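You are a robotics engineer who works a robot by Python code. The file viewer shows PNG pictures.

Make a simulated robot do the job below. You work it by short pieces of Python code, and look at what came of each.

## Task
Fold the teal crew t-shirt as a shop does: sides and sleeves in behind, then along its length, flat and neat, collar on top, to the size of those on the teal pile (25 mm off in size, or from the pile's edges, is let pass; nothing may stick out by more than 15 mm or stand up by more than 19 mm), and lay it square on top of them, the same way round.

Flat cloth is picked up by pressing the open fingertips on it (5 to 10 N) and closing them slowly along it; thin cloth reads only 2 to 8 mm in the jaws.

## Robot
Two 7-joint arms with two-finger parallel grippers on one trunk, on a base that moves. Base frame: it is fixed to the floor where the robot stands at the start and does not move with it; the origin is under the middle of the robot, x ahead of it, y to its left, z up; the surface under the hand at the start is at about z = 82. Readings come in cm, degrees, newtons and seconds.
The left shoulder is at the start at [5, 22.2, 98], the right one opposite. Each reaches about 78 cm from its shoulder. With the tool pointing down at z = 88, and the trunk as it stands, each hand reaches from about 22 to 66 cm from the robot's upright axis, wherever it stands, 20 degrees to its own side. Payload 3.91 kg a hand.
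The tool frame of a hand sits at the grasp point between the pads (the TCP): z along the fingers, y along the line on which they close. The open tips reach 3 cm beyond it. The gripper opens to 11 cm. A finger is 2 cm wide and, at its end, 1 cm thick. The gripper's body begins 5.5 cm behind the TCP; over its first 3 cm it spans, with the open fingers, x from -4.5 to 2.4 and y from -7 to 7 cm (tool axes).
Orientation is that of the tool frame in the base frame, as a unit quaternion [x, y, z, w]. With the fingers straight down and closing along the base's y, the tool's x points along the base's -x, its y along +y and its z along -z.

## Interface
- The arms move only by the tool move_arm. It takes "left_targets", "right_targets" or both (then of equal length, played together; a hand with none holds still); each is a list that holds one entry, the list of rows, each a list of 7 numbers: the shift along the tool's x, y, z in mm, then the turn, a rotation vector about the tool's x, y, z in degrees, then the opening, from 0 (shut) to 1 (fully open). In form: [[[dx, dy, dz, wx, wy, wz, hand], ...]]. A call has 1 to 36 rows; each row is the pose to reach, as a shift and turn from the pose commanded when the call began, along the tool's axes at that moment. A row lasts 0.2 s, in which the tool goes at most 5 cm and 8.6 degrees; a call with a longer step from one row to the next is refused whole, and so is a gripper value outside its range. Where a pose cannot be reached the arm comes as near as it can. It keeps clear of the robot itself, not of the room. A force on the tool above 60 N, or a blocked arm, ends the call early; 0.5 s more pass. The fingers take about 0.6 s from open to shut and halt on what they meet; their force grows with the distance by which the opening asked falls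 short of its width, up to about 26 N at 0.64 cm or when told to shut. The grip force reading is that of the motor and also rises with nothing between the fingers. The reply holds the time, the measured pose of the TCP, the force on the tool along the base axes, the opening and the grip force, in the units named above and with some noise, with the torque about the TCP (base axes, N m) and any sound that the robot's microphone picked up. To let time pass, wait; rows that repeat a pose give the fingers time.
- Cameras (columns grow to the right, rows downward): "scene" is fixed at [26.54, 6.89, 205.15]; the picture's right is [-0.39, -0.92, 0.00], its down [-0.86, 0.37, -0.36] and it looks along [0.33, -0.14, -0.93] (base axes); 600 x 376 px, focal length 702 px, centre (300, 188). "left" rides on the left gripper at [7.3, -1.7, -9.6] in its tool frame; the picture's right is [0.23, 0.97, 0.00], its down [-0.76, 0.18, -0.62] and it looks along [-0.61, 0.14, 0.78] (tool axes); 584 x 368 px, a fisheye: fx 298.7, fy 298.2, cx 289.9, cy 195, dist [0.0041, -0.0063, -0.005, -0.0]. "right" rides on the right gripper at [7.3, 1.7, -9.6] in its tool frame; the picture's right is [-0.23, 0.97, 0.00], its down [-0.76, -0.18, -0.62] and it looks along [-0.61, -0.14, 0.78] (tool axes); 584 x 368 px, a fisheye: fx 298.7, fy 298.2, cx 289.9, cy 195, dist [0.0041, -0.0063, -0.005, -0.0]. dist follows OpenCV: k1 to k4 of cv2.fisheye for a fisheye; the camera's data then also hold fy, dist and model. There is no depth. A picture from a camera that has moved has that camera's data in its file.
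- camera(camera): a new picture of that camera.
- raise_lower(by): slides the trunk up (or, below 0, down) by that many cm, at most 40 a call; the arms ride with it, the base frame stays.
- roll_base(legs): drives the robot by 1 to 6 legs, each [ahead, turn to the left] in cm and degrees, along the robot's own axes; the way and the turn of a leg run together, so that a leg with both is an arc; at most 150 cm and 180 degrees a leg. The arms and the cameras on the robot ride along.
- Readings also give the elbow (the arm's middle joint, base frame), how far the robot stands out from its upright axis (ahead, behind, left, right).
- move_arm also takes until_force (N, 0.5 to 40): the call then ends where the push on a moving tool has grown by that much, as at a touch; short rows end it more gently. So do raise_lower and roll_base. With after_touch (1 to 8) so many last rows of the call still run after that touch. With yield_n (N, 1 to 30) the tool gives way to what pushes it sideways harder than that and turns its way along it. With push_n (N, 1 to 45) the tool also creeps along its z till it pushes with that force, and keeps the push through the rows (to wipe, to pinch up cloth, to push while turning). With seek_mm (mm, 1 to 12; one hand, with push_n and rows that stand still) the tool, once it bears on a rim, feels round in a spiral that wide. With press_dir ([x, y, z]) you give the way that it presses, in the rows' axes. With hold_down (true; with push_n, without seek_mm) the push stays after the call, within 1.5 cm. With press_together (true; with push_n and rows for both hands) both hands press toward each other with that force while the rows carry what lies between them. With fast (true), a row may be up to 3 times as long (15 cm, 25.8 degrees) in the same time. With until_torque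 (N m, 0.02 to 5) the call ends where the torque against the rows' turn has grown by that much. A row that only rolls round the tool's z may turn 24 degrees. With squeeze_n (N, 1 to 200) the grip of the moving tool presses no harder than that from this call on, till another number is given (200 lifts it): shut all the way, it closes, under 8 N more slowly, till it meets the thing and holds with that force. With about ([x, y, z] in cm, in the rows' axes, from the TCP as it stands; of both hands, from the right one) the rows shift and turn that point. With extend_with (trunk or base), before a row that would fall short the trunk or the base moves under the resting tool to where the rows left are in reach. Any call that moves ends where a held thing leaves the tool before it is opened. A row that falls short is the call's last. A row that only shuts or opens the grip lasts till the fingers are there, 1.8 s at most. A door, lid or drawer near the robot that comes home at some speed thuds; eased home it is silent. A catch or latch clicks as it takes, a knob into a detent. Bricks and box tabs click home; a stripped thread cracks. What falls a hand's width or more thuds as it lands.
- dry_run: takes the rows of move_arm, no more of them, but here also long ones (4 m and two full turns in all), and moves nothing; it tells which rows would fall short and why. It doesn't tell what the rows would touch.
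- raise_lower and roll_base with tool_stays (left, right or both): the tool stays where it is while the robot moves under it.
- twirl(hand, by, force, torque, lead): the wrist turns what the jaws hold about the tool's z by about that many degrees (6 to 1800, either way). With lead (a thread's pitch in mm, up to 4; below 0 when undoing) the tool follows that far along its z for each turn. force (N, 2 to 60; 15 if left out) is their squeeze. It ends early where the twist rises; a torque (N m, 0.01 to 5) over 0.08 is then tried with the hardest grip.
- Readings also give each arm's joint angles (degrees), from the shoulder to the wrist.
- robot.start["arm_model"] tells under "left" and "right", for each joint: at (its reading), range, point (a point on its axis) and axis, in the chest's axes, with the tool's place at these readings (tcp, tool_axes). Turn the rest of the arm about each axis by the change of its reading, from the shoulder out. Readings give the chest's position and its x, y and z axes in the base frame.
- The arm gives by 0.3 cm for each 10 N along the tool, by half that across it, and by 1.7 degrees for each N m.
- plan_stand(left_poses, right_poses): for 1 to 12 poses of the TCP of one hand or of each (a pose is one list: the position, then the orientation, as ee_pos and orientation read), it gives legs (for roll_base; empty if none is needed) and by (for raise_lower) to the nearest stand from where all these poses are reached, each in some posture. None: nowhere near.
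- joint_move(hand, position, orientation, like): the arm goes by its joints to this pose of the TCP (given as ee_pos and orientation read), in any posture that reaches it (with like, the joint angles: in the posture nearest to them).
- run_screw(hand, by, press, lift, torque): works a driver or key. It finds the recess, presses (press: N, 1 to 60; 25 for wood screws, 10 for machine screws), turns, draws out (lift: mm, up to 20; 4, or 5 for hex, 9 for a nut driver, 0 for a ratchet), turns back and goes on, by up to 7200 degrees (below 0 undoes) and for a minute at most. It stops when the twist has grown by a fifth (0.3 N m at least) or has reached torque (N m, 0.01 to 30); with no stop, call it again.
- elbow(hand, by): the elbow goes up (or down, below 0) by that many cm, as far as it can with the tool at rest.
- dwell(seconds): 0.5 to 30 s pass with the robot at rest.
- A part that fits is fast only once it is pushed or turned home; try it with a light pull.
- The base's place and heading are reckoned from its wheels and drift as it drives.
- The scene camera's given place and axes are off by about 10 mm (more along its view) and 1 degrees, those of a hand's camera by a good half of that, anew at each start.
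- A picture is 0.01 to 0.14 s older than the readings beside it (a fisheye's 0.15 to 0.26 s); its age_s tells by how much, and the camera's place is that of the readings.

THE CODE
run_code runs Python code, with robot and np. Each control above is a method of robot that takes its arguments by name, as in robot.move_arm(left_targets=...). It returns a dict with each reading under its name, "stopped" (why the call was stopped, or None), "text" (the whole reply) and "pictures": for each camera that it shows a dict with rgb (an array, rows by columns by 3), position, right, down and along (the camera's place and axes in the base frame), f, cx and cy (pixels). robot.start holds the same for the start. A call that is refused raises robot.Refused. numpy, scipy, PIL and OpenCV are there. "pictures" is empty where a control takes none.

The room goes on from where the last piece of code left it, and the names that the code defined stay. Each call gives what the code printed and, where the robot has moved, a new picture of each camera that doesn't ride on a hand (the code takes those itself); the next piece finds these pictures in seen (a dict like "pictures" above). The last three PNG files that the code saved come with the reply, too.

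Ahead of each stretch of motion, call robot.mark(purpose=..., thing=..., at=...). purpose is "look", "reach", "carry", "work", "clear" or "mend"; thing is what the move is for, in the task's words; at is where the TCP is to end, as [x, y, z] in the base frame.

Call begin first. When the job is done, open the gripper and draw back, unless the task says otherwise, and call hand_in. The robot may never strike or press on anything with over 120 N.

Request:
begin()

```text
The code runs in /workdir/runs/start0.
t: 0.0
left_ee_pos: [38.57, 11.94, 111.51]
left_orientation: [-0.001, 1.0, 0.0, 0.001]
left_wrist_force: [0.0, 0.0, 0.0]
left_torque: [0.0, 0.0, 0.0]
left_grip_width: 11.0
left_grasp_force: 0.0
left_joint angles: [155.5, 19.9, -124.9, 78.6, -31.8, 100.7, -135.4]
left_elbow: [17.9, 30.8, 123.5]
right_ee_pos: [30.11, -16.02, 116.24]
right_orientation: [0.0, 1.0, 0.0, 0.0]
right_wrist_force: [0.0, 0.0, 0.0]
right_torque: [0.0, 0.0, 0.0]
right_grip_width: 11.0
right_grasp_force: 0.0
right_joint angles: [163.5, 31.2, -116.2, 86.6, -30.6, 111.6, -127.7]
right_elbow: [13.3, -36.1, 123.0]
trunk travel left (down, up): [-22.2, 26.1]
robot x, y, heading: [-0.14, 0.32, 0.0]
stands out: [43.0, 29.0, 38.0, 43.0]
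chest position: [-0.0, -0.0, 97.96]
chest axes: [[1.0, 0.0, 0.0], [0.0, 1.0, 0.0], [0.0, 0.0, 1.0]]
at 0 s; pictures: scene
```

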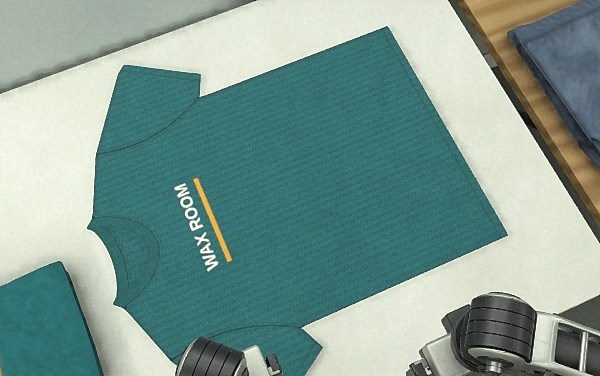

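```python
from PIL import Image
import json
print(robot.start.keys())
print(robot.start['arm_model'])
P={}
for c in ['scene','left','right']:
    r=robot.camera(camera=c)
    p=r['pictures'][c]
    P[c]=p
    print(c,{k:v for k,v in p.items() if k!='rgb'})
    im=Image.fromarray(p['rgb'])
    im.resize((im.width*2,im.height*2),Image.LANCZOS).save(f'{c}0.png')
```

```text
dict_keys(['stopped', 'text', 't', 'left_ee_pos', 'left_orientation', 'left_wrist_force', 'left_torque', 'left_grip_width', 'left_grasp_force', 'left_joint angles', 'left_elbow', 'right_ee_pos', 'right_orientation', 'right_wrist_force', 'right_torque', 'right_grip_width', 'right_grasp_force', 'right_joint angles', 'right_elbow', 'trunk travel left (down, up)', 'robot x, y, heading', 'stands out', 'chest position', 'chest axes', 'pictures', 'arm_model'])
{'left': {'at': [155.52, 19.9, -124.85, 78.58, -31.8, 100.71, -135.4], 'range': [[-66.0, 170.0], [-23.0, 147.0], [-147.0, 147.0], [2.0, 144.0], [-164.0, 164.0], [-115.0, 115.0], [-172.0, 172.0]], 'point': [[5.0, 15.78, 0.0], [5.0, 22.22, 0.0], [8.48, 25.26, 7.64], [17.87, 30.81, 25.5], [24.83, 25.43, 28.89], [38.55, 11.94, 32.54], [38.56, 11.94, 27.04]], 'axis': [[0.0, -1.0, 0.0], [-0.9101, 0.0, 0.4144], [-0.3897, -0.3404, -0.8558], [0.6662, 0.5373, -0.5171], [-0.7004, 0.6889, -0.1865], [0.7012, 0.713, 0.0007], [-0.001, 0.0, 1.0]], 'slides': [False, False, False, False, False, False, False], 'tcp': [38.57, 11.94, 13.54], 'tool_axes': [[-1.0, -0.0015, -0.001], [-0.0015, 1.0, 0.0], [0.001, 0.0, -1.0]]}, 'right': {'at': [163.52, 31.16, -116.16, 86.58, -30.62, 111.64, -127.67], 'range': [[-66.0, 170.0], [-23.0, 147.0], [-147.0, 147.0], [2.0, 144.0], [-164.0, 164.0], [-115.0, 115.0], [-172.0, 172.0]], 'point': [[5.0, -15.78, 0.0], [5.0, -22.22, 0.0], [7.17, -26.84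, 7.33], [13.33, -36.09, 25.06], [18.99, -30.43, 30.06], [30.11, -16.02, 37.28], [30.11, -16.02, 31.78]], 'axis': [[0.0, -1.0, 0.0], [0.9589, 0.0, -0.2837], [0.2428, -0.5174, 0.8206], [-0.796, 0.3773, 0.4733], [0.568, 0.7358, 0.3687], [-0.7916, 0.6111, -0.0001], [0.0, -0.0002, -1.0]], 'slides': [False, False, False, False, False, False, False], 'tcp': [30.11, -16.02, 18.28], 'tool_axes': [[-1.0, 0.0, 0.0], [0.0, 1.0, -0.0002], [0.0, -0.0002, -1.0]]}}
scene {'position': array([ 26.54,   6.89, 205.15]), 'right': array([-0.3921, -0.9199,  0.    ]), 'down': array([-0.8598,  0.3665, -0.3554]), 'along': array([ 0.3269, -0.1394, -0.9347]), 'f': 701.6, 'cx': 300.0, 'cy': 188.0, 'age_s': 0.07}
left {'position': array([ 31.22,  10.23, 121.08]), 'right': array([-2.286e-01,  9.735e-01, -3.000e-04]), 'down': array([0.7608, 0.1788, 0.6237]), 'along': array([ 0.6073,  0.1424, -0.7816]), 'f': 298.7, 'cx': 289.9, 'cy': 195.0, 'fy': 298.2, 'dist': array([ 0.0041, -0.0063, -0.005 , -0.    ]), 'model': 'fisheye', 'age_s': 0.211}
right {'position': array([ 22.84, -14.35, 125.77]), 'right': array([ 2.272e-01,  9.738e-01, -3.000e-04]), 'down': array([ 0.7617, -0.1775,  0.6231]), 'along': array([ 0.6067, -0.1418, -0.7821]), 'f': 298.7, 'cx': 289.9, 'cy': 195.0, 'fy': 298.2, 'dist': array([ 0.0041, -0.0063, -0.005 , -0.    ]), 'model': 'fisheye', 'age_s': 0.183}
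at 0 s; pictures: scene0.png, left0.png, right0.png
```

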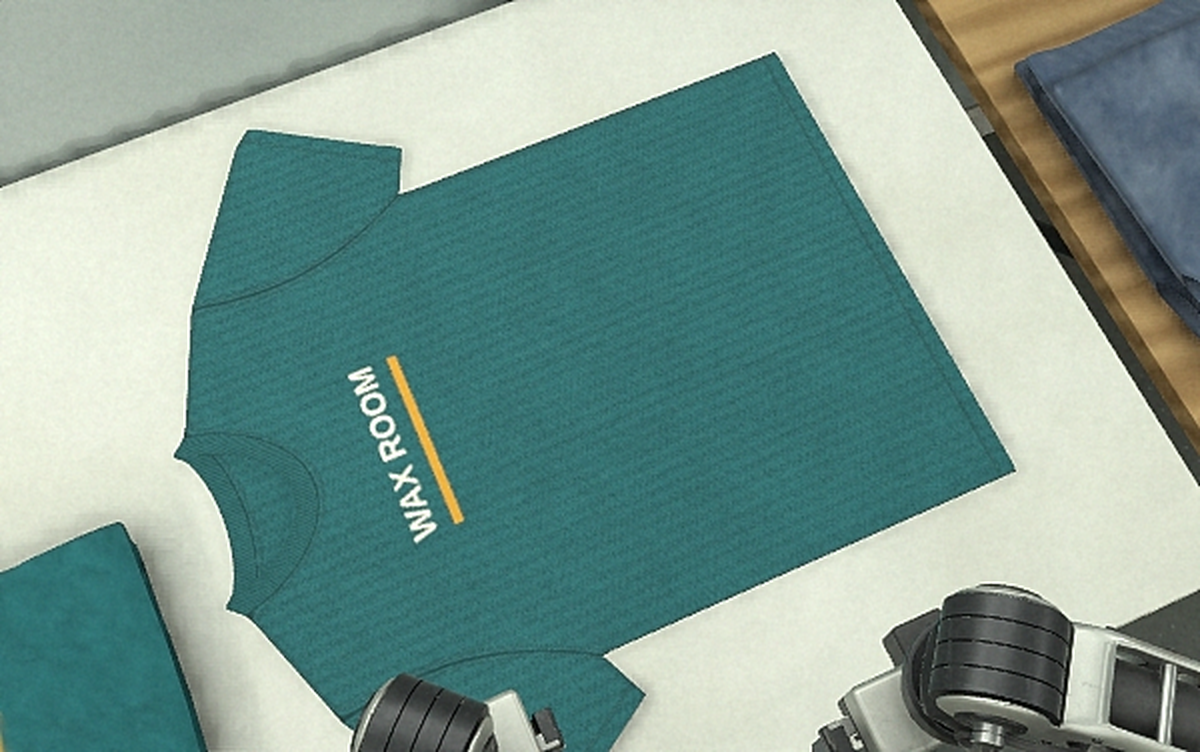

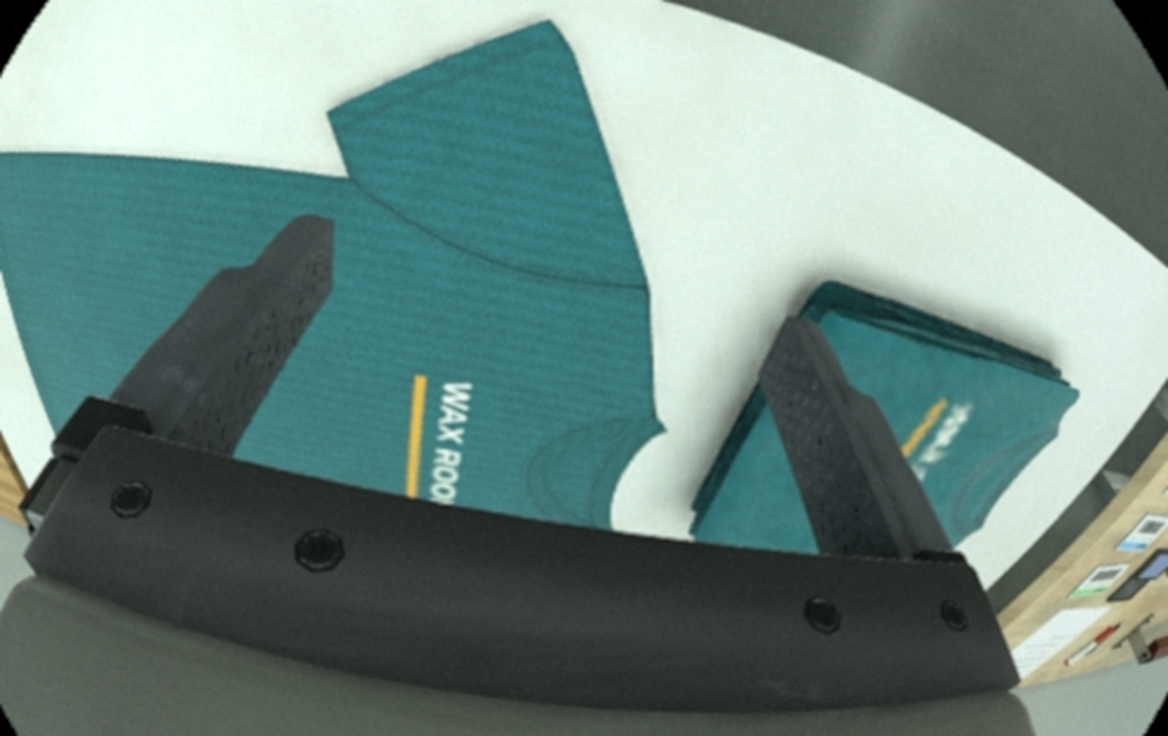

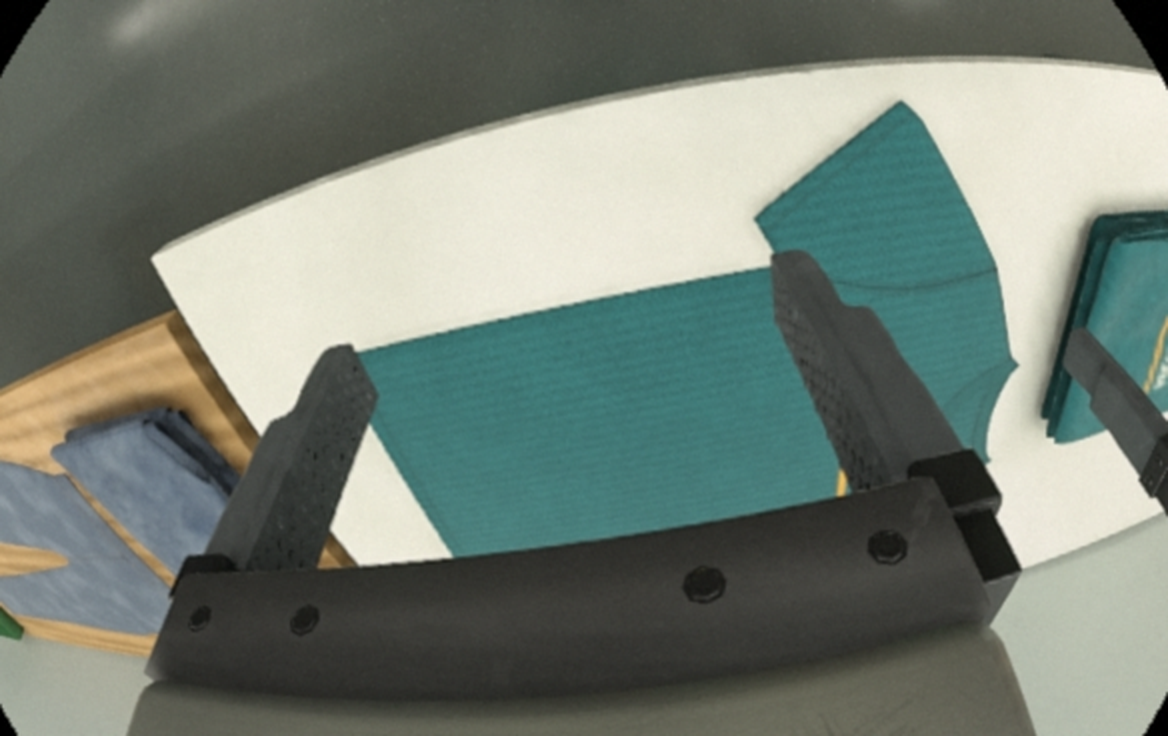

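```python
import cv2
from PIL import ImageDraw
def proj(p,X):
    X=np.asarray(X,float)
    d=X-p['position']
    x=d@p['right'];y=d@p['down'];z=d@p['along']
    if p.get('model')=='fisheye':
        r=np.hypot(x,y); th=np.arctan2(r,z); k=p['dist']
        td=th*(1+k[0]*th**2+k[1]*th**4+k[2]*th**6+k[3]*th**8)
        s=td/np.maximum(r,1e-9)
        u=p['cx']+p['f']*x*s; v=p['cy']+p['fy']*y*s
        bad=th>1.25
        u=np.where(bad,-100,u)
        return np.stack([u,v],-1)
    return np.stack([p['cx']+p['f']*x/z,p['cy']+p['f']*y/z],-1)
def ray(p,u,v):
    if p.get('model')=='fisheye':
        a=(u-p['cx'])/p['f'];b=(v-p['cy'])/p['fy'];td=np.hypot(a,b);th=td;k=p['dist']
        for i in range(20):
            th=td/(1+k[0]*th**2+k[1]*th**4+k[2]*th**6+k[3]*th**8)
        d=np.array([np.sin(th)*a/max(td,1e-9),np.sin(th)*b/max(td,1e-9),np.cos(th)])
    else:
        d=np.array([(u-p['cx'])/p['f'],(v-p['cy'])/p['f'],1])
    D=d[0]*p['right']+d[1]*p['down']+d[2]*p['along']
    return D/np.linalg.norm(D)
def hit(p,u,v,z=82):
    D=ray(p,u,v);t=(z-p['position'][2])/D[2]
    return p['position']+t*D
def ortho(p,z=82,xr=(15,105),yr=(-60,70),s=10,grid=10):
    # up = +x, left = +y
    H=int((xr[1]-xr[0])*s);W=int((yr[1]-yr[0])*s)
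    xs=xr[1]-(np.arange(H)+.5)/s; ys=yr[1]-(np.arange(W)+.5)/s
    X=np.stack([xs[:,None]+0*ys[None],ys[None]+0*xs[:,None],np.full((H,W),z)],-1)
    uv=proj(p,X).astype(np.float32)
    im=cv2.remap(p['rgb'],uv[...,0],uv[...,1],cv2.INTER_CUBIC)
    im=Image.fromarray(im)
    if grid:
        d=ImageDraw.Draw(im,'RGBA')
        for x in range(int(np.ceil(xr[0]/grid)*grid),int(xr[1])+1,grid):
            r=(xr[1]-x)*s; d.line([(0,r),(W,r)],fill=(255,0,0,70)); d.text((2,r),str(x),fill=(255,0,0,255))
        for y in range(int(np.ceil(yr[0]/grid)*grid),int(yr[1])+1,grid):
            c=(yr[1]-y)*s; d.line([(c,0),(c,H)],fill=(255,0,0,70)); d.text((c+2,2),str(y),fill=(255,0,0,255))
    return im
for c in P: ortho(P[c]).save(f'o_{c}.png')
```

```text
at 0 s; pictures: o_scene.png, o_left.png, o_right.png
```

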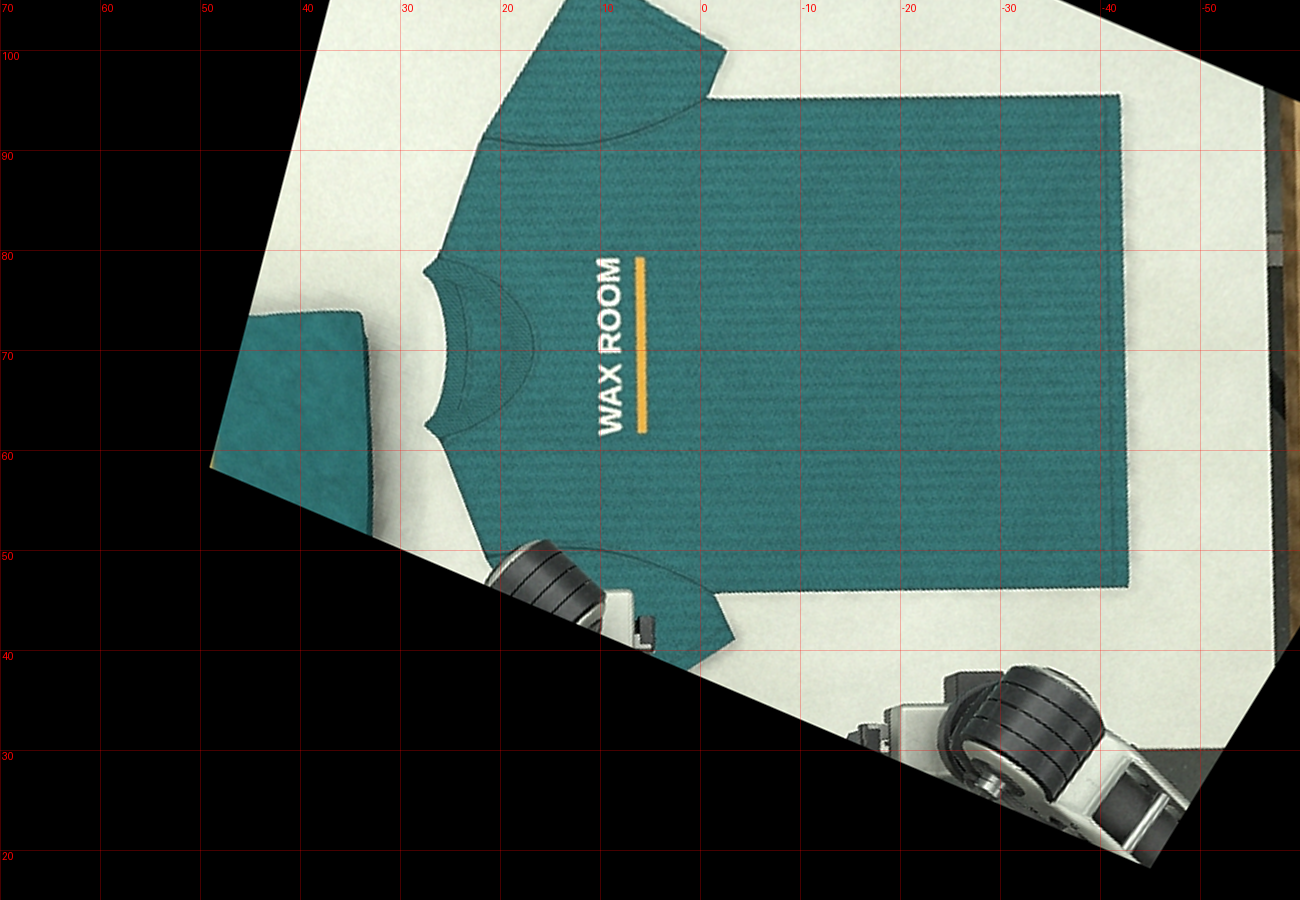

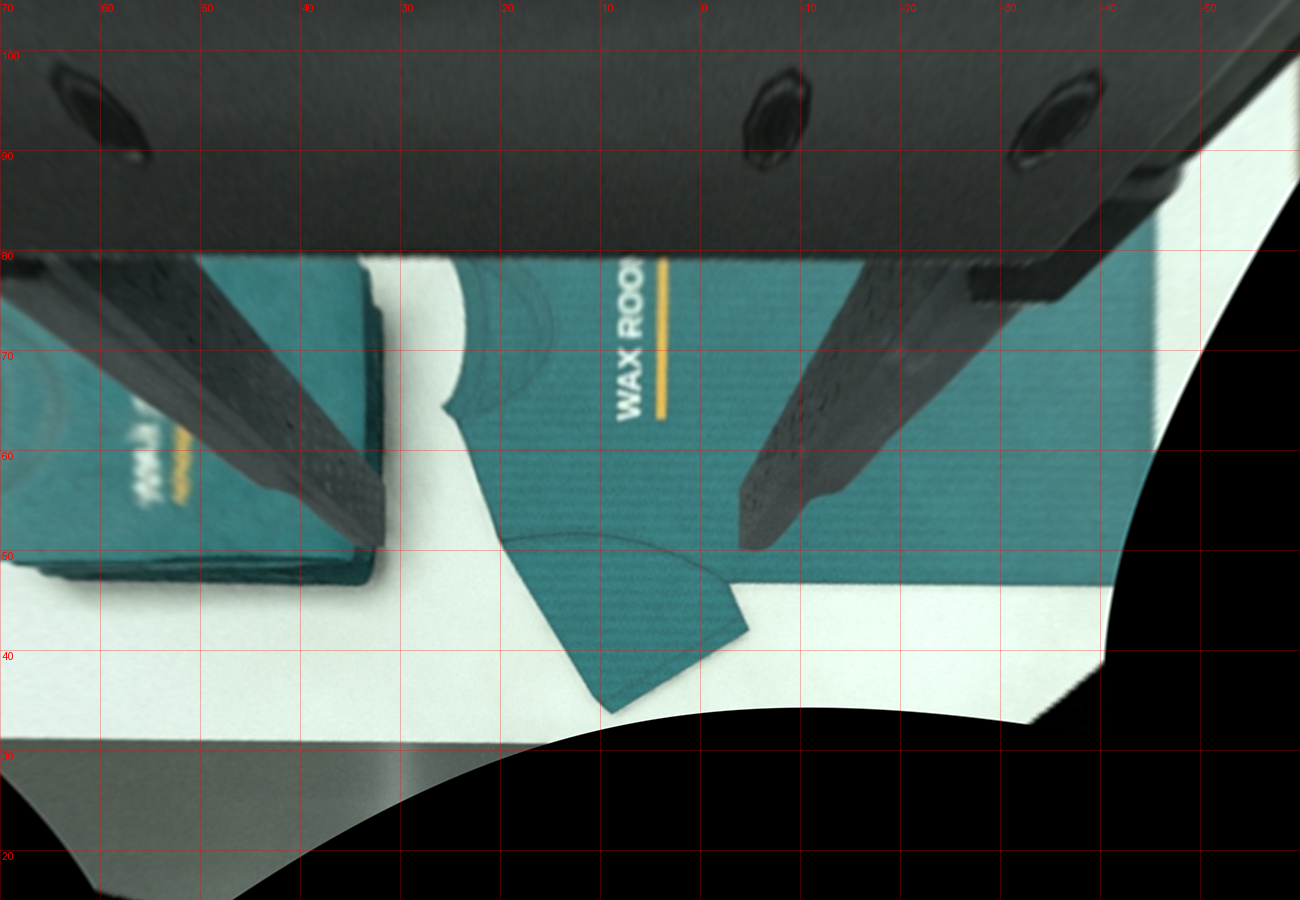

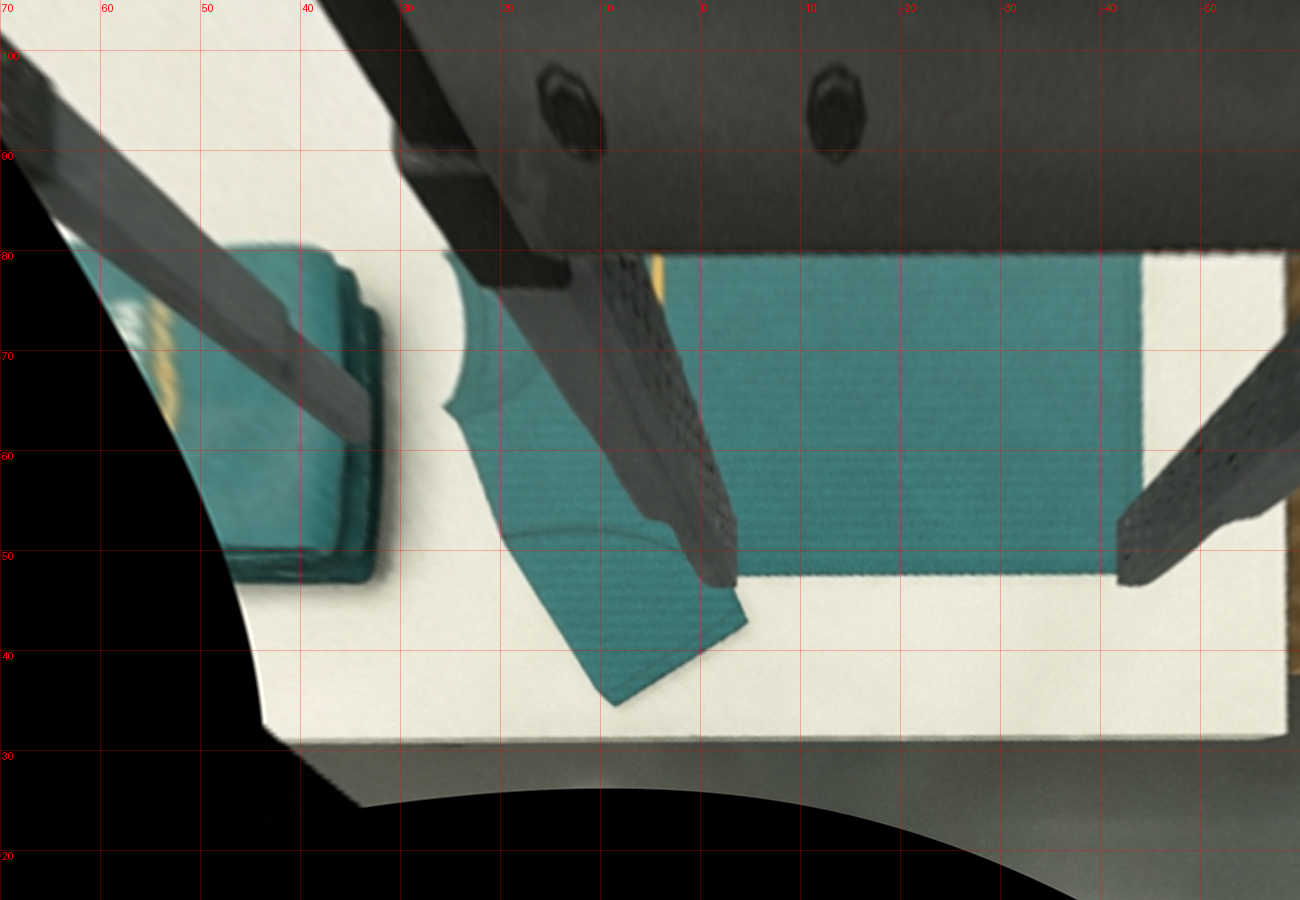

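```python
import time,os,sys
print(os.cpu_count(), sys.version)
def grab(c,n=6):
    rs=[robot.camera(camera=c)['pictures'][c] for i in range(n)]
    p=dict(rs[-1]); p['rgb']=np.mean([r['rgb'].astype(float) for r in rs],0).round().astype(np.uint8)
    return p
P0={c:grab(c) for c in ['scene','left','right']}
def crop(p,u0,v0,u1,v1,k=6,grid=10,gain=1.0):
    a=np.clip(p['rgb'][v0:v1,u0:u1].astype(float)*gain,0,255).astype(np.uint8)
    im=Image.fromarray(a).resize(((u1-u0)*k,(v1-v0)*k),Image.BICUBIC)
    d=ImageDraw.Draw(im,'RGBA')
    if grid:
        for u in range(-(-u0//grid)*grid,u1,grid):
            c=(u-u0+.5)*k; d.line([(c,0),(c,8)],fill=(255,0,0,255)); d.text((c+2,8),str(u),fill=(255,0,0,255))
        for v in range(-(-v0//grid)*grid,v1,grid):
            c=(v-v0+.5)*k; d.line([(0,c),(8,c)],fill=(255,0,0,255)); d.text((10,c-4),str(v),fill=(255,0,0,255))
    return im
crop(P0['left'],335,125,560,300,gain=1.4).save('a.png')
ortho(P0['left'],z=87.3,xr=(35,85),yr=(20,90),s=16,grid=5).save('b.png')
crop(P0['right'],490,90,584,240,gain=1.4).save('c.png')
```

```text
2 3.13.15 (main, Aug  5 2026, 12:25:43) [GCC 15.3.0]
at 0 s; pictures: a.png, b.png, c.png
```

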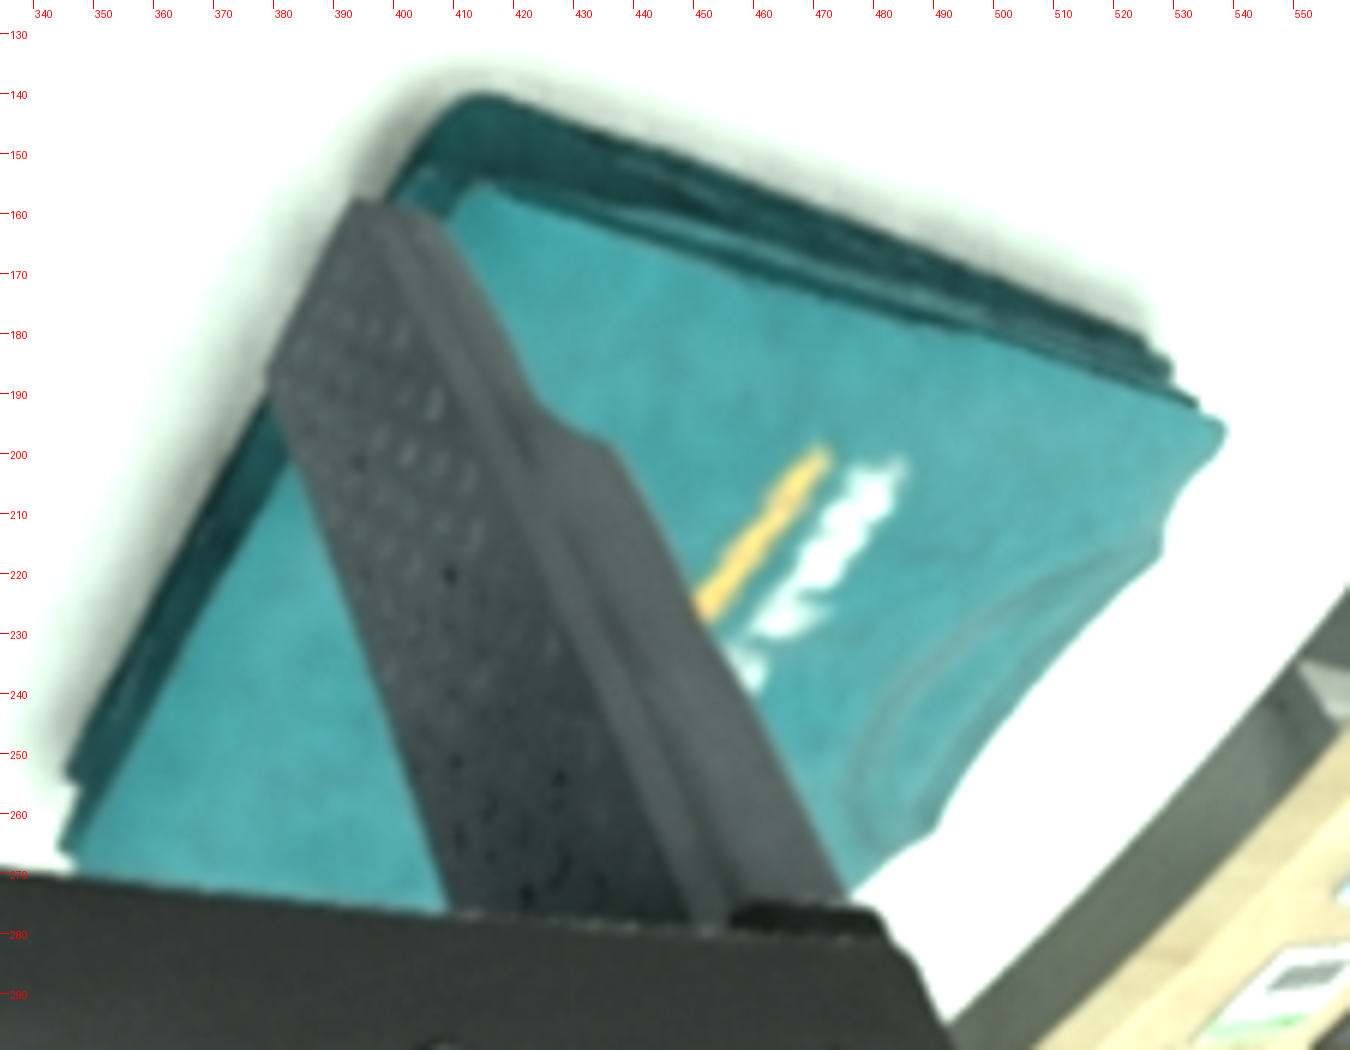

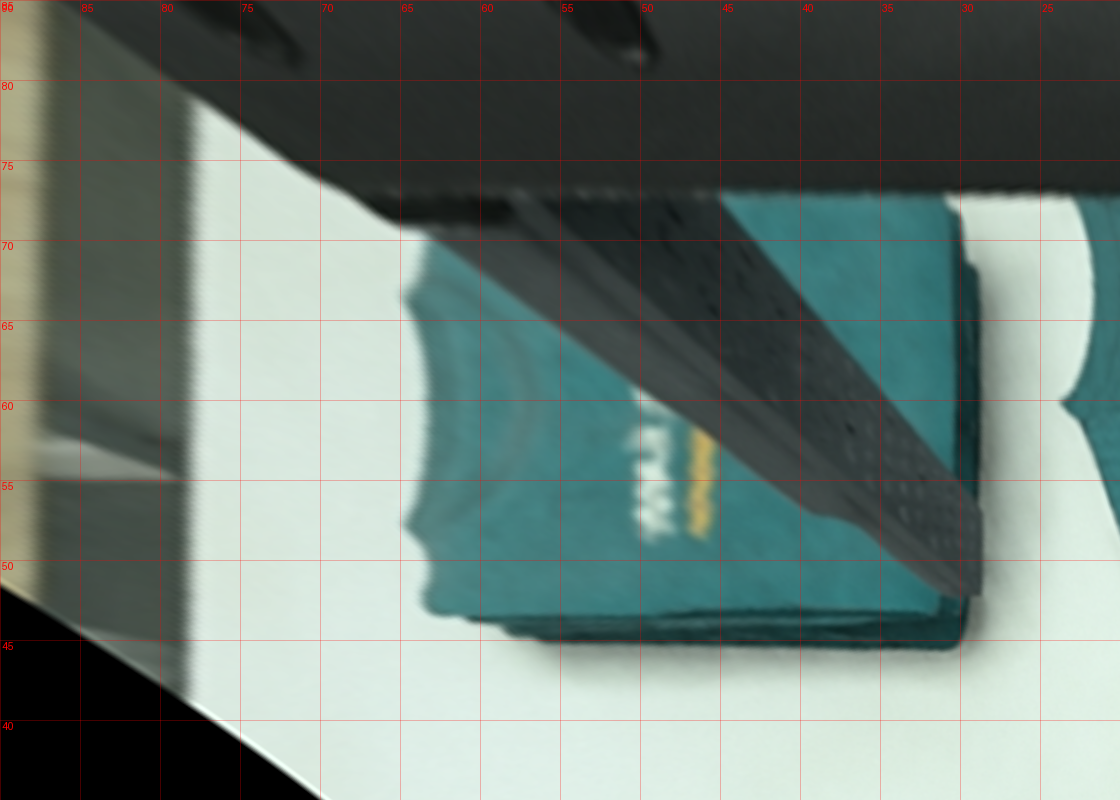

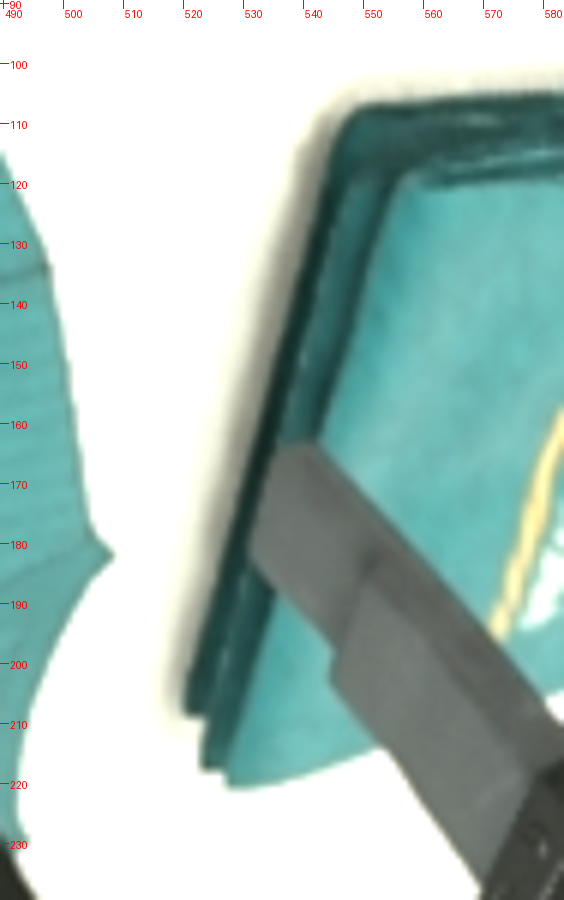

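```python
def sheet(p,pts,R=12,k=10,cols=5,gain=1.0):
    n=len(pts);rows=-(-n//cols);S=(2*R+1)*k
    out=Image.new('RGB',(cols*(S+4),rows*(S+4)),(0,0,0))
    pad=np.pad(p['rgb'],((R,R),(R,R),(0,0)),mode='edge')
    for i,(name,(u,v)) in enumerate(pts.items()):
        ui,vi=int(round(u)),int(round(v))
        a=np.clip(pad[vi:vi+2*R+1,ui:ui+2*R+1]*gain,0,255).astype(np.uint8)
        im=Image.fromarray(a).resize((S,S),Image.BICUBIC);d=ImageDraw.Draw(im)
        cx=(u-ui+R+.5)*k;cy=(v-vi+R+.5)*k
        d.line([(cx-7,cy),(cx+7,cy)],fill=(255,0,0));d.line([(cx,cy-7),(cx,cy+7)],fill=(255,0,0))
        d.text((3,3),f'{name} {u:.1f},{v:.1f}',fill=(255,0,0))
        out.paste(im,((i%cols)*(S+4),(i//cols)*(S+4)))
    return out
F={'scene':dict(hemN=(507.5,234.8),hemF=(387.2,25.8),pitN=(301.5,327),pitF=(199.3,97),slN1=(322.7,346.7),slF1=(200.3,74.2),slF2=(123.5,64.3),colN=(112.8,303.7),colF=(86.5,227.5),shF=(95.8,154),barN=(229,260.5),barF=(195.3,178),pileF=(61,261)),
'left':dict(pitN=(174.5,88.5),slN1=(163,56),slN2=(274.5,9),colN=(333,214.5),shN=(323.8,143.3),barN=(209.7,187.5),pileN=(414.5,155),pileB=(414,139.5)),
'right':dict(slN1=(376.8,108),slN2=(450.7,49.5),colN=(508.7,182),shN=(497.7,133.5),colF=(494.5,230.5),tabN=(75,128.5),pileF=(527.5,220.5),pileN=(557,119),pileB=(548,106.5))}
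for c in F: sheet(P0[c],F[c]).save(f'f_{c}.png')
```

```text
at 0 s; pictures: f_scene.png, f_left.png, f_right.png
```

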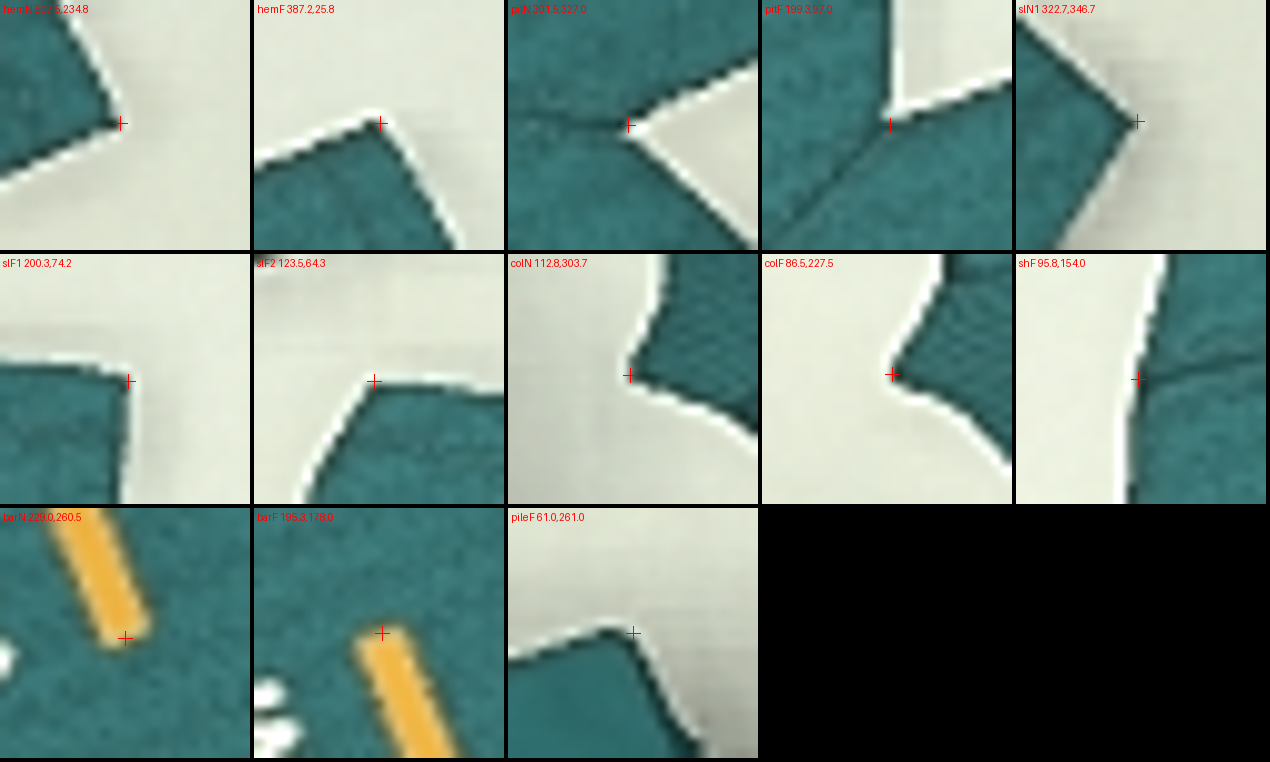

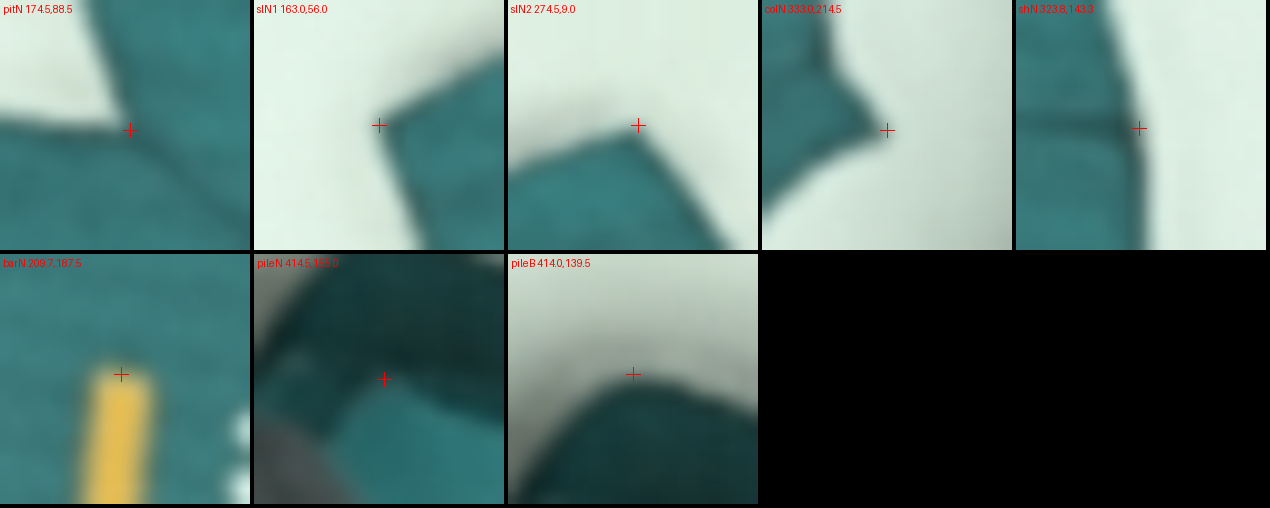

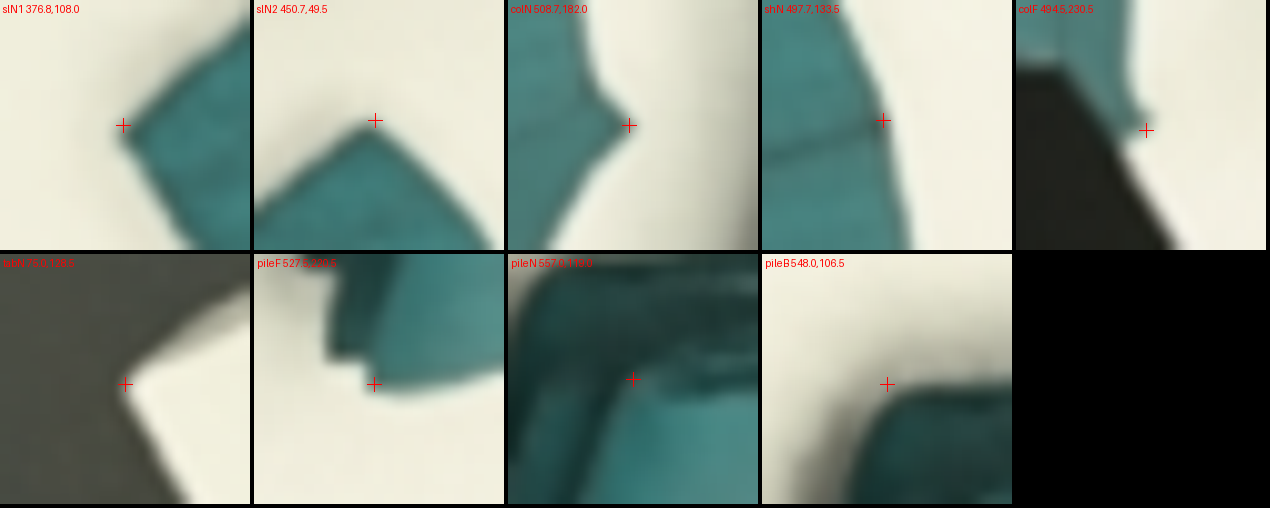

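```python
from scipy.optimize import least_squares
from scipy.spatial.transform import Rotation as Rot
def corr(p,e):
    q=dict(p);M=np.stack([p['right'],p['down'],p['along']],1)
    U,_,Vt=np.linalg.svd(M);M=U@Vt
    q['position']=p['position']+M@e[:3]
    M2=M@Rot.from_rotvec(np.radians(e[3:])).as_matrix()
    q['right'],q['down'],q['along']=M2.T
    return q
def edgepts(p,A,B,n=12,w=2.0,z=82):
    # subpixel dark/light edge points near the world segment A-B
    out=[];g=p['rgb'][...,0].astype(np.float32)
    A=np.array(A,float);B=np.array(B,float);t=(B-A)/np.linalg.norm(B-A);nn=np.array([-t[1],t[0]])
    for s in np.linspace(0,1,n):
        c=A+s*(B-A);o=np.linspace(-w,w,161)
        X=np.c_[c[None]+o[:,None]*nn,np.full(len(o),z)];uv=proj(p,X).astype(np.float32)
        v=cv2.remap(g,uv[None,:,0],uv[None,:,1],cv2.INTER_LINEAR)[0]
        m=(v[:15].mean()+v[-15:].mean())/2
        i=np.where(np.diff(np.sign(v-m))!=0)[0]
        if len(i)==1: out.append((uv[i[0]]+uv[i[0]+1])/2)
    return np.array(out)
Ls={('left','side'):edgepts(P0['left'],(46.7,-8),(46.5,-36)),('right','side'):edgepts(P0['right'],(47.5,-7),(47.6,-40)),
('right','hem'):edgepts(P0['right'],(60,-44.2),(77,-44.2)),('left','hem'):edgepts(P0['left'],(66,-45.5),(79,-45.5),w=1.5),
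('scene','side'):edgepts(P0['scene'],(45.9,-5),(46.3,-40)),('scene','hem'):edgepts(P0['scene'],(49,-42.7),(92,-42))}
print({k:len(v) for k,v in Ls.items()})
F['right'].pop('colF',None);F['right']['pileF']=(526.8,221)
flat=['hemN','hemF','pitN','pitF','slN1','slF1','slF2','slN2','colN','colF','shF','shN','barN','barF']
free=['pileF','pileN']
cams=['scene','left','right']
def unpack(x):
    E={c:x[6*i:6*i+6] for i,c in enumerate(cams)};z=x[18];k=19;X={}
    for n in flat: X[n]=np.array([x[k],x[k+1],z]);k+=2
    for n in free: X[n]=x[k:k+3];k+=3
    return E,z,X
def res(x):
    E,z,X=unpack(x);r=[]
    for c in cams:
        q=corr(P0[c],E[c]);s=1 if c=='scene' else .55
        r+=list(E[c][:3]/(np.array([.6,.6,1.2])*s))+list(E[c][3:]/(.6*s))
        for n,uv in F[c].items():
            if n in X: r+=list((proj(q,X[n])-uv)/(0.5 if n in flat else 1.5))
        for (cc,l),pts in Ls.items():
            if cc!=c: continue
            A,B=(X['hemN'],X['pitN']) if l=='side' else (X['hemN'],X['hemF'])
            t=(B-A)/np.linalg.norm(B-A)
            for uv in pts:
                h=hit(q,uv[0],uv[1],z)-A; r.append((h[0]*t[1]-h[1]*t[0])/0.25)
    r.append((z-82.2)/.5)
    return np.array(r)
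x0=[0]*18+[82.2]
for n in flat:
    c=[c for c in cams if n in F[c]][0];x0+=list(hit(P0[c],*F[c][n])[:2])
x0+=[73,31,86,47,31,86]
sol=least_squares(res,np.array(x0,float));E,z0,X0=unpack(sol.x)
np.set_printoptions(precision=2,suppress=True,linewidth=150)
print(sol.cost,z0,E)
for n in X0: print(n,X0[n])
ortho(corr(P0['left'],E['left']),z=86,xr=(35,85),yr=(20,90),s=16,grid=5).save('b.png')
ortho(corr(P0['scene'],E['scene']),z=z0,xr=(25,120),yr=(-62,55),s=11,grid=5).save('a.png')
```

```text
{('left', 'side'): 12, ('right', 'side'): 12, ('right', 'hem'): 12, ('left', 'hem'): 12, ('scene', 'side'): 12, ('scene', 'hem'): 12}
9.959442995454197 82.2084443486517 {'scene': array([-0.23, -0.12,  0.35,  0.61,  0.47,  0.8 ]), 'left': array([-0.11,  0.12,  0.33, -0.03,  0.58, -0.2 ]), 'right': array([-0.03, -0.18, -0.57,  0.15,  0.15,  0.3 ])}
hemN [ 46.85 -43.92  82.21]
hemF [ 96.28 -44.02  82.21]
pitN [46.84 -2.41 82.21]
pitF [96.44 -2.52 82.21]
slN1 [42.26 -4.44 82.21]
slF1 [101.2   -4.56  82.21]
slF2 [109.61   8.76  82.21]
slN2 [33.82  9.05 82.21]
colN [64.05 26.19 82.21]
colF [79.49 26.13 82.21]
shF [92.93 20.   82.21]
shN [50.86 20.26 82.21]
barN [63.05  4.48 82.21]
barF [80.57  4.38 82.21]
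pileF [73.18 31.29 87.29]
pileN [46.66 32.03 87.02]
at 0 s; pictures: b.png, a.png
```

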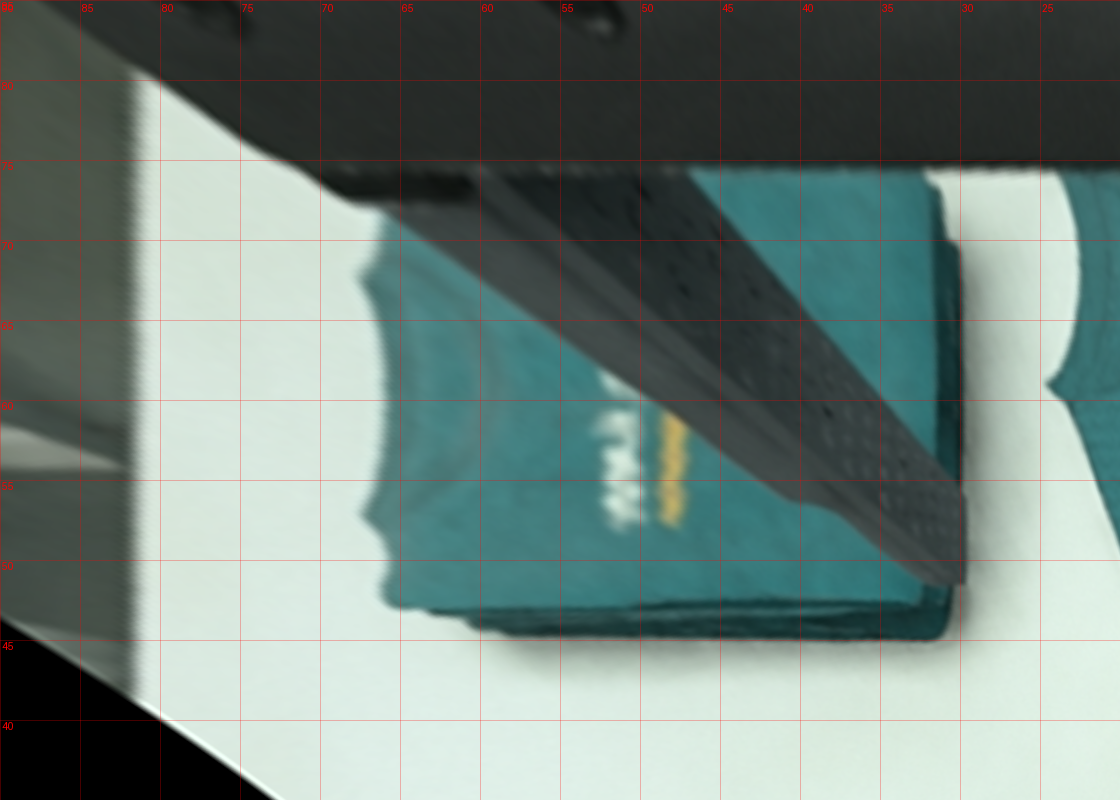

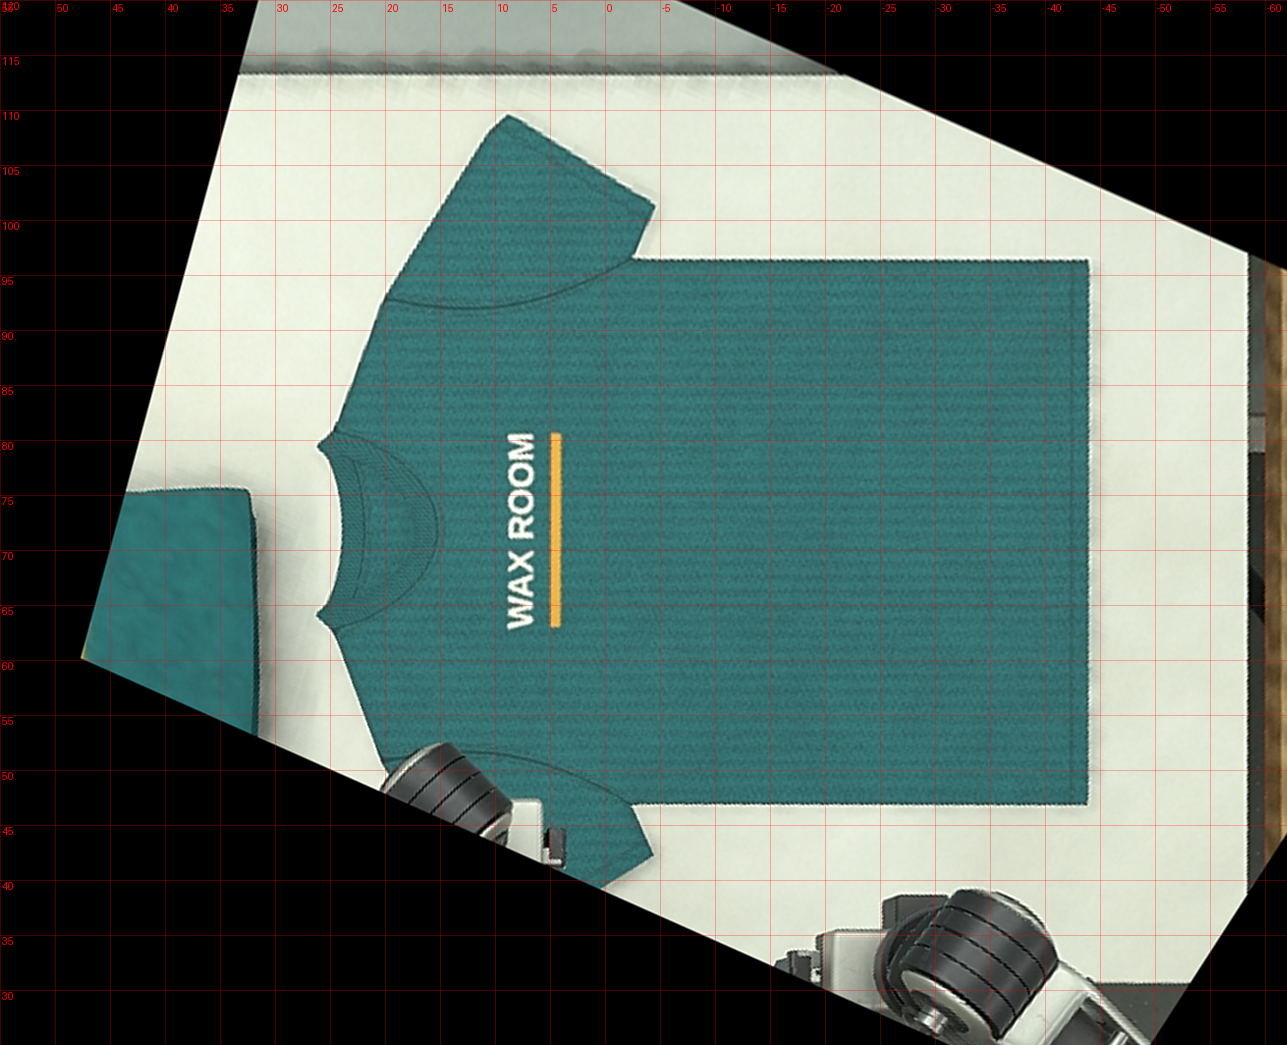

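```python
def Rz(a): return Rot.from_euler('z',a,degrees=True).as_matrix()
def Ry(a): return Rot.from_euler('y',a,degrees=True).as_matrix()
def Rx(a): return Rot.from_euler('x',a,degrees=True).as_matrix()
RD=np.diag([-1.,1,-1])
def quat(R): return Rot.from_matrix(R).as_quat().tolist()
def pose(p,R): return [float(v) for v in p]+quat(R)
for x in [58,62,66,70,74,78,82,86,90]:
    try:
        r=robot.plan_stand(left_poses=[pose([x,19.5,85],Rz(90)@RD)],right_poses=[pose([x,-41.5,85],Rz(-90)@RD)])
        print(x,r['text'])
    except robot.Refused as e: print(x,'ref',e)
print(r.keys())
```

```text
58 legs: [[0.0, -45.0], [10.61, 0.0], [0.0, 45.0]]
by: 0.0
62 legs: [[15.0, 0.0]]
by: 0.0
66 legs: [[0.0, -26.6], [16.77, 0.0], [0.0, 26.6]]
by: 0.0
70 legs: [[0.0, -26.6], [16.77, 0.0], [0.0, 26.6]]
by: 0.0
74 legs: [[0.0, -26.6], [16.77, 0.0], [0.0, 26.6]]
by: 0.0
78 legs: None
by: None
82 legs: None
by: None
86 legs: None
by: None
90 legs: None
by: None
dict_keys(['stopped', 'text', 'legs', 'by', 'pictures'])
at 0 s; pictures: scene
```

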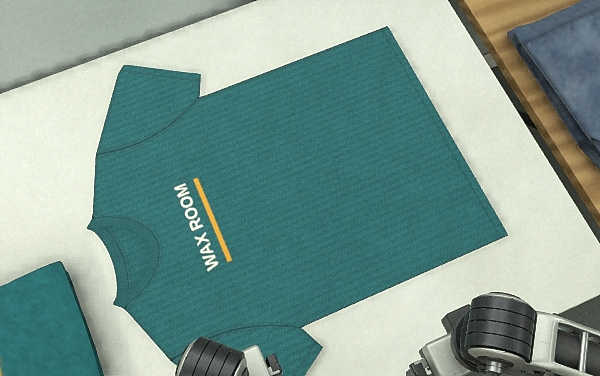

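```python
from scipy.spatial.transform import Slerp
S=dict(robot.start)
def cur(h,s=None):
    s=s or S
    return np.array(s[h+'_ee_pos'],float),Rot.from_quat(s[h+'_orientation']).as_matrix()
def row(p0,R0,p,R,g):
    return [float(v) for v in R0.T@(np.asarray(p)-p0)*10]+[float(v) for v in np.degrees(Rot.from_matrix(R0.T@R).as_rotvec())]+[float(g)]
def rows(h,wps,frm=None):
    p0,R0=frm or cur(h)
    return [[row(p0,R0,*w) for w in wps]]
ZT=82.2
RL=Rz(90)@RD; RR=Rz(-90)@RD
def tip(x,y,z,R): return np.array([x,y,z])-3*R[:,2]
def tuck1(y,R,b,dz,tilt=30):
    out=[]
    for x,z,t in [(59.3,8,0),(59.3,0,0),(64,12,10),(70,24.5,tilt),(60,17,tilt),(50,9,tilt),(40,1.5,tilt),(36,4,tilt)]:
        Rt=Ry(-t)@R
        out.append((tip(x-b,y,ZT+z-dz,Rt),Rt,0.5))
    return out
print((Ry(-30)@RL)[:,2])
for b in [4,8]:
    for dz in [0,10,20]:
        r=robot.dry_run(left_targets=rows('left',tuck1(19.5,RL,b,dz)),right_targets=rows('right',tuck1(-41.5,RR,b,dz)))
        print(b,dz,r['text'],'\n')
import shutil;print(shutil.which('gcc'),shutil.which('cc'))
```

```text
[ 0.5   0.   -0.87]
4 0 left hand would fall short: row 7, 8 (row 7: joint 4 at its end (1 is at the shoulder); short by 1.3 cm and 0.0 degrees; the last pose is in reach with the trunk moved by -10.0 cm; with extend_with the robot looks for a place from which the rows are in reach)
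right hand would fall short: row 4 (row 4: joint 4 at its end (1 is at the shoulder); short by 6.7 cm and 10.0 degrees; another posture of the arm reaches the last pose; with extend_with the robot looks for a place from which the rows are in reach) 

4 10 left hand would fall short: row 7, 8 (row 7: joint 4 at its end (1 is at the shoulder); short by 1.7 cm and 0.0 degrees; the last pose is in reach with the trunk moved by 15.0 cm; with extend_with the robot looks for a place from which the rows are in reach) 

4 20 left hand would fall short: row 8 (row 8: joint 4 at its end (1 is at the shoulder); short by 1.4 cm and 0.0 degrees; the last pose is in reach with the trunk moved by 5.0 cm; with extend_with the robot looks for a place from which the rows are in reach) 

8 0 left hand would fall short: row 7, 8 (row 7: joint 4 at its end (1 is at the shoulder); short by 5.3 cm and 0.0 degrees; the last pose is in reach with the trunk moved by -15.0 cm; with extend_with the robot looks for a place from which the rows are in reach) 

8 10 left hand would fall short: row 7, 8 (row 7: joint 4 at its end (1 is at the shoulder); short by 7.2 cm and 0.0 degrees; the last pose is in reach with the trunk moved by 20.0 cm; with extend_with the robot looks for a place from which the rows are in reach) 

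8 20 left hand would fall short: row 8 (row 8: joint 4, 5 at its end (1 is at the shoulder); short by 4.5 cm and 0.0 degrees; the last pose is in reach with the trunk moved by 10.0 cm; with extend_with the robot looks for a place from which the rows are in reach) 

None None
at 0 s; pictures: scene
```

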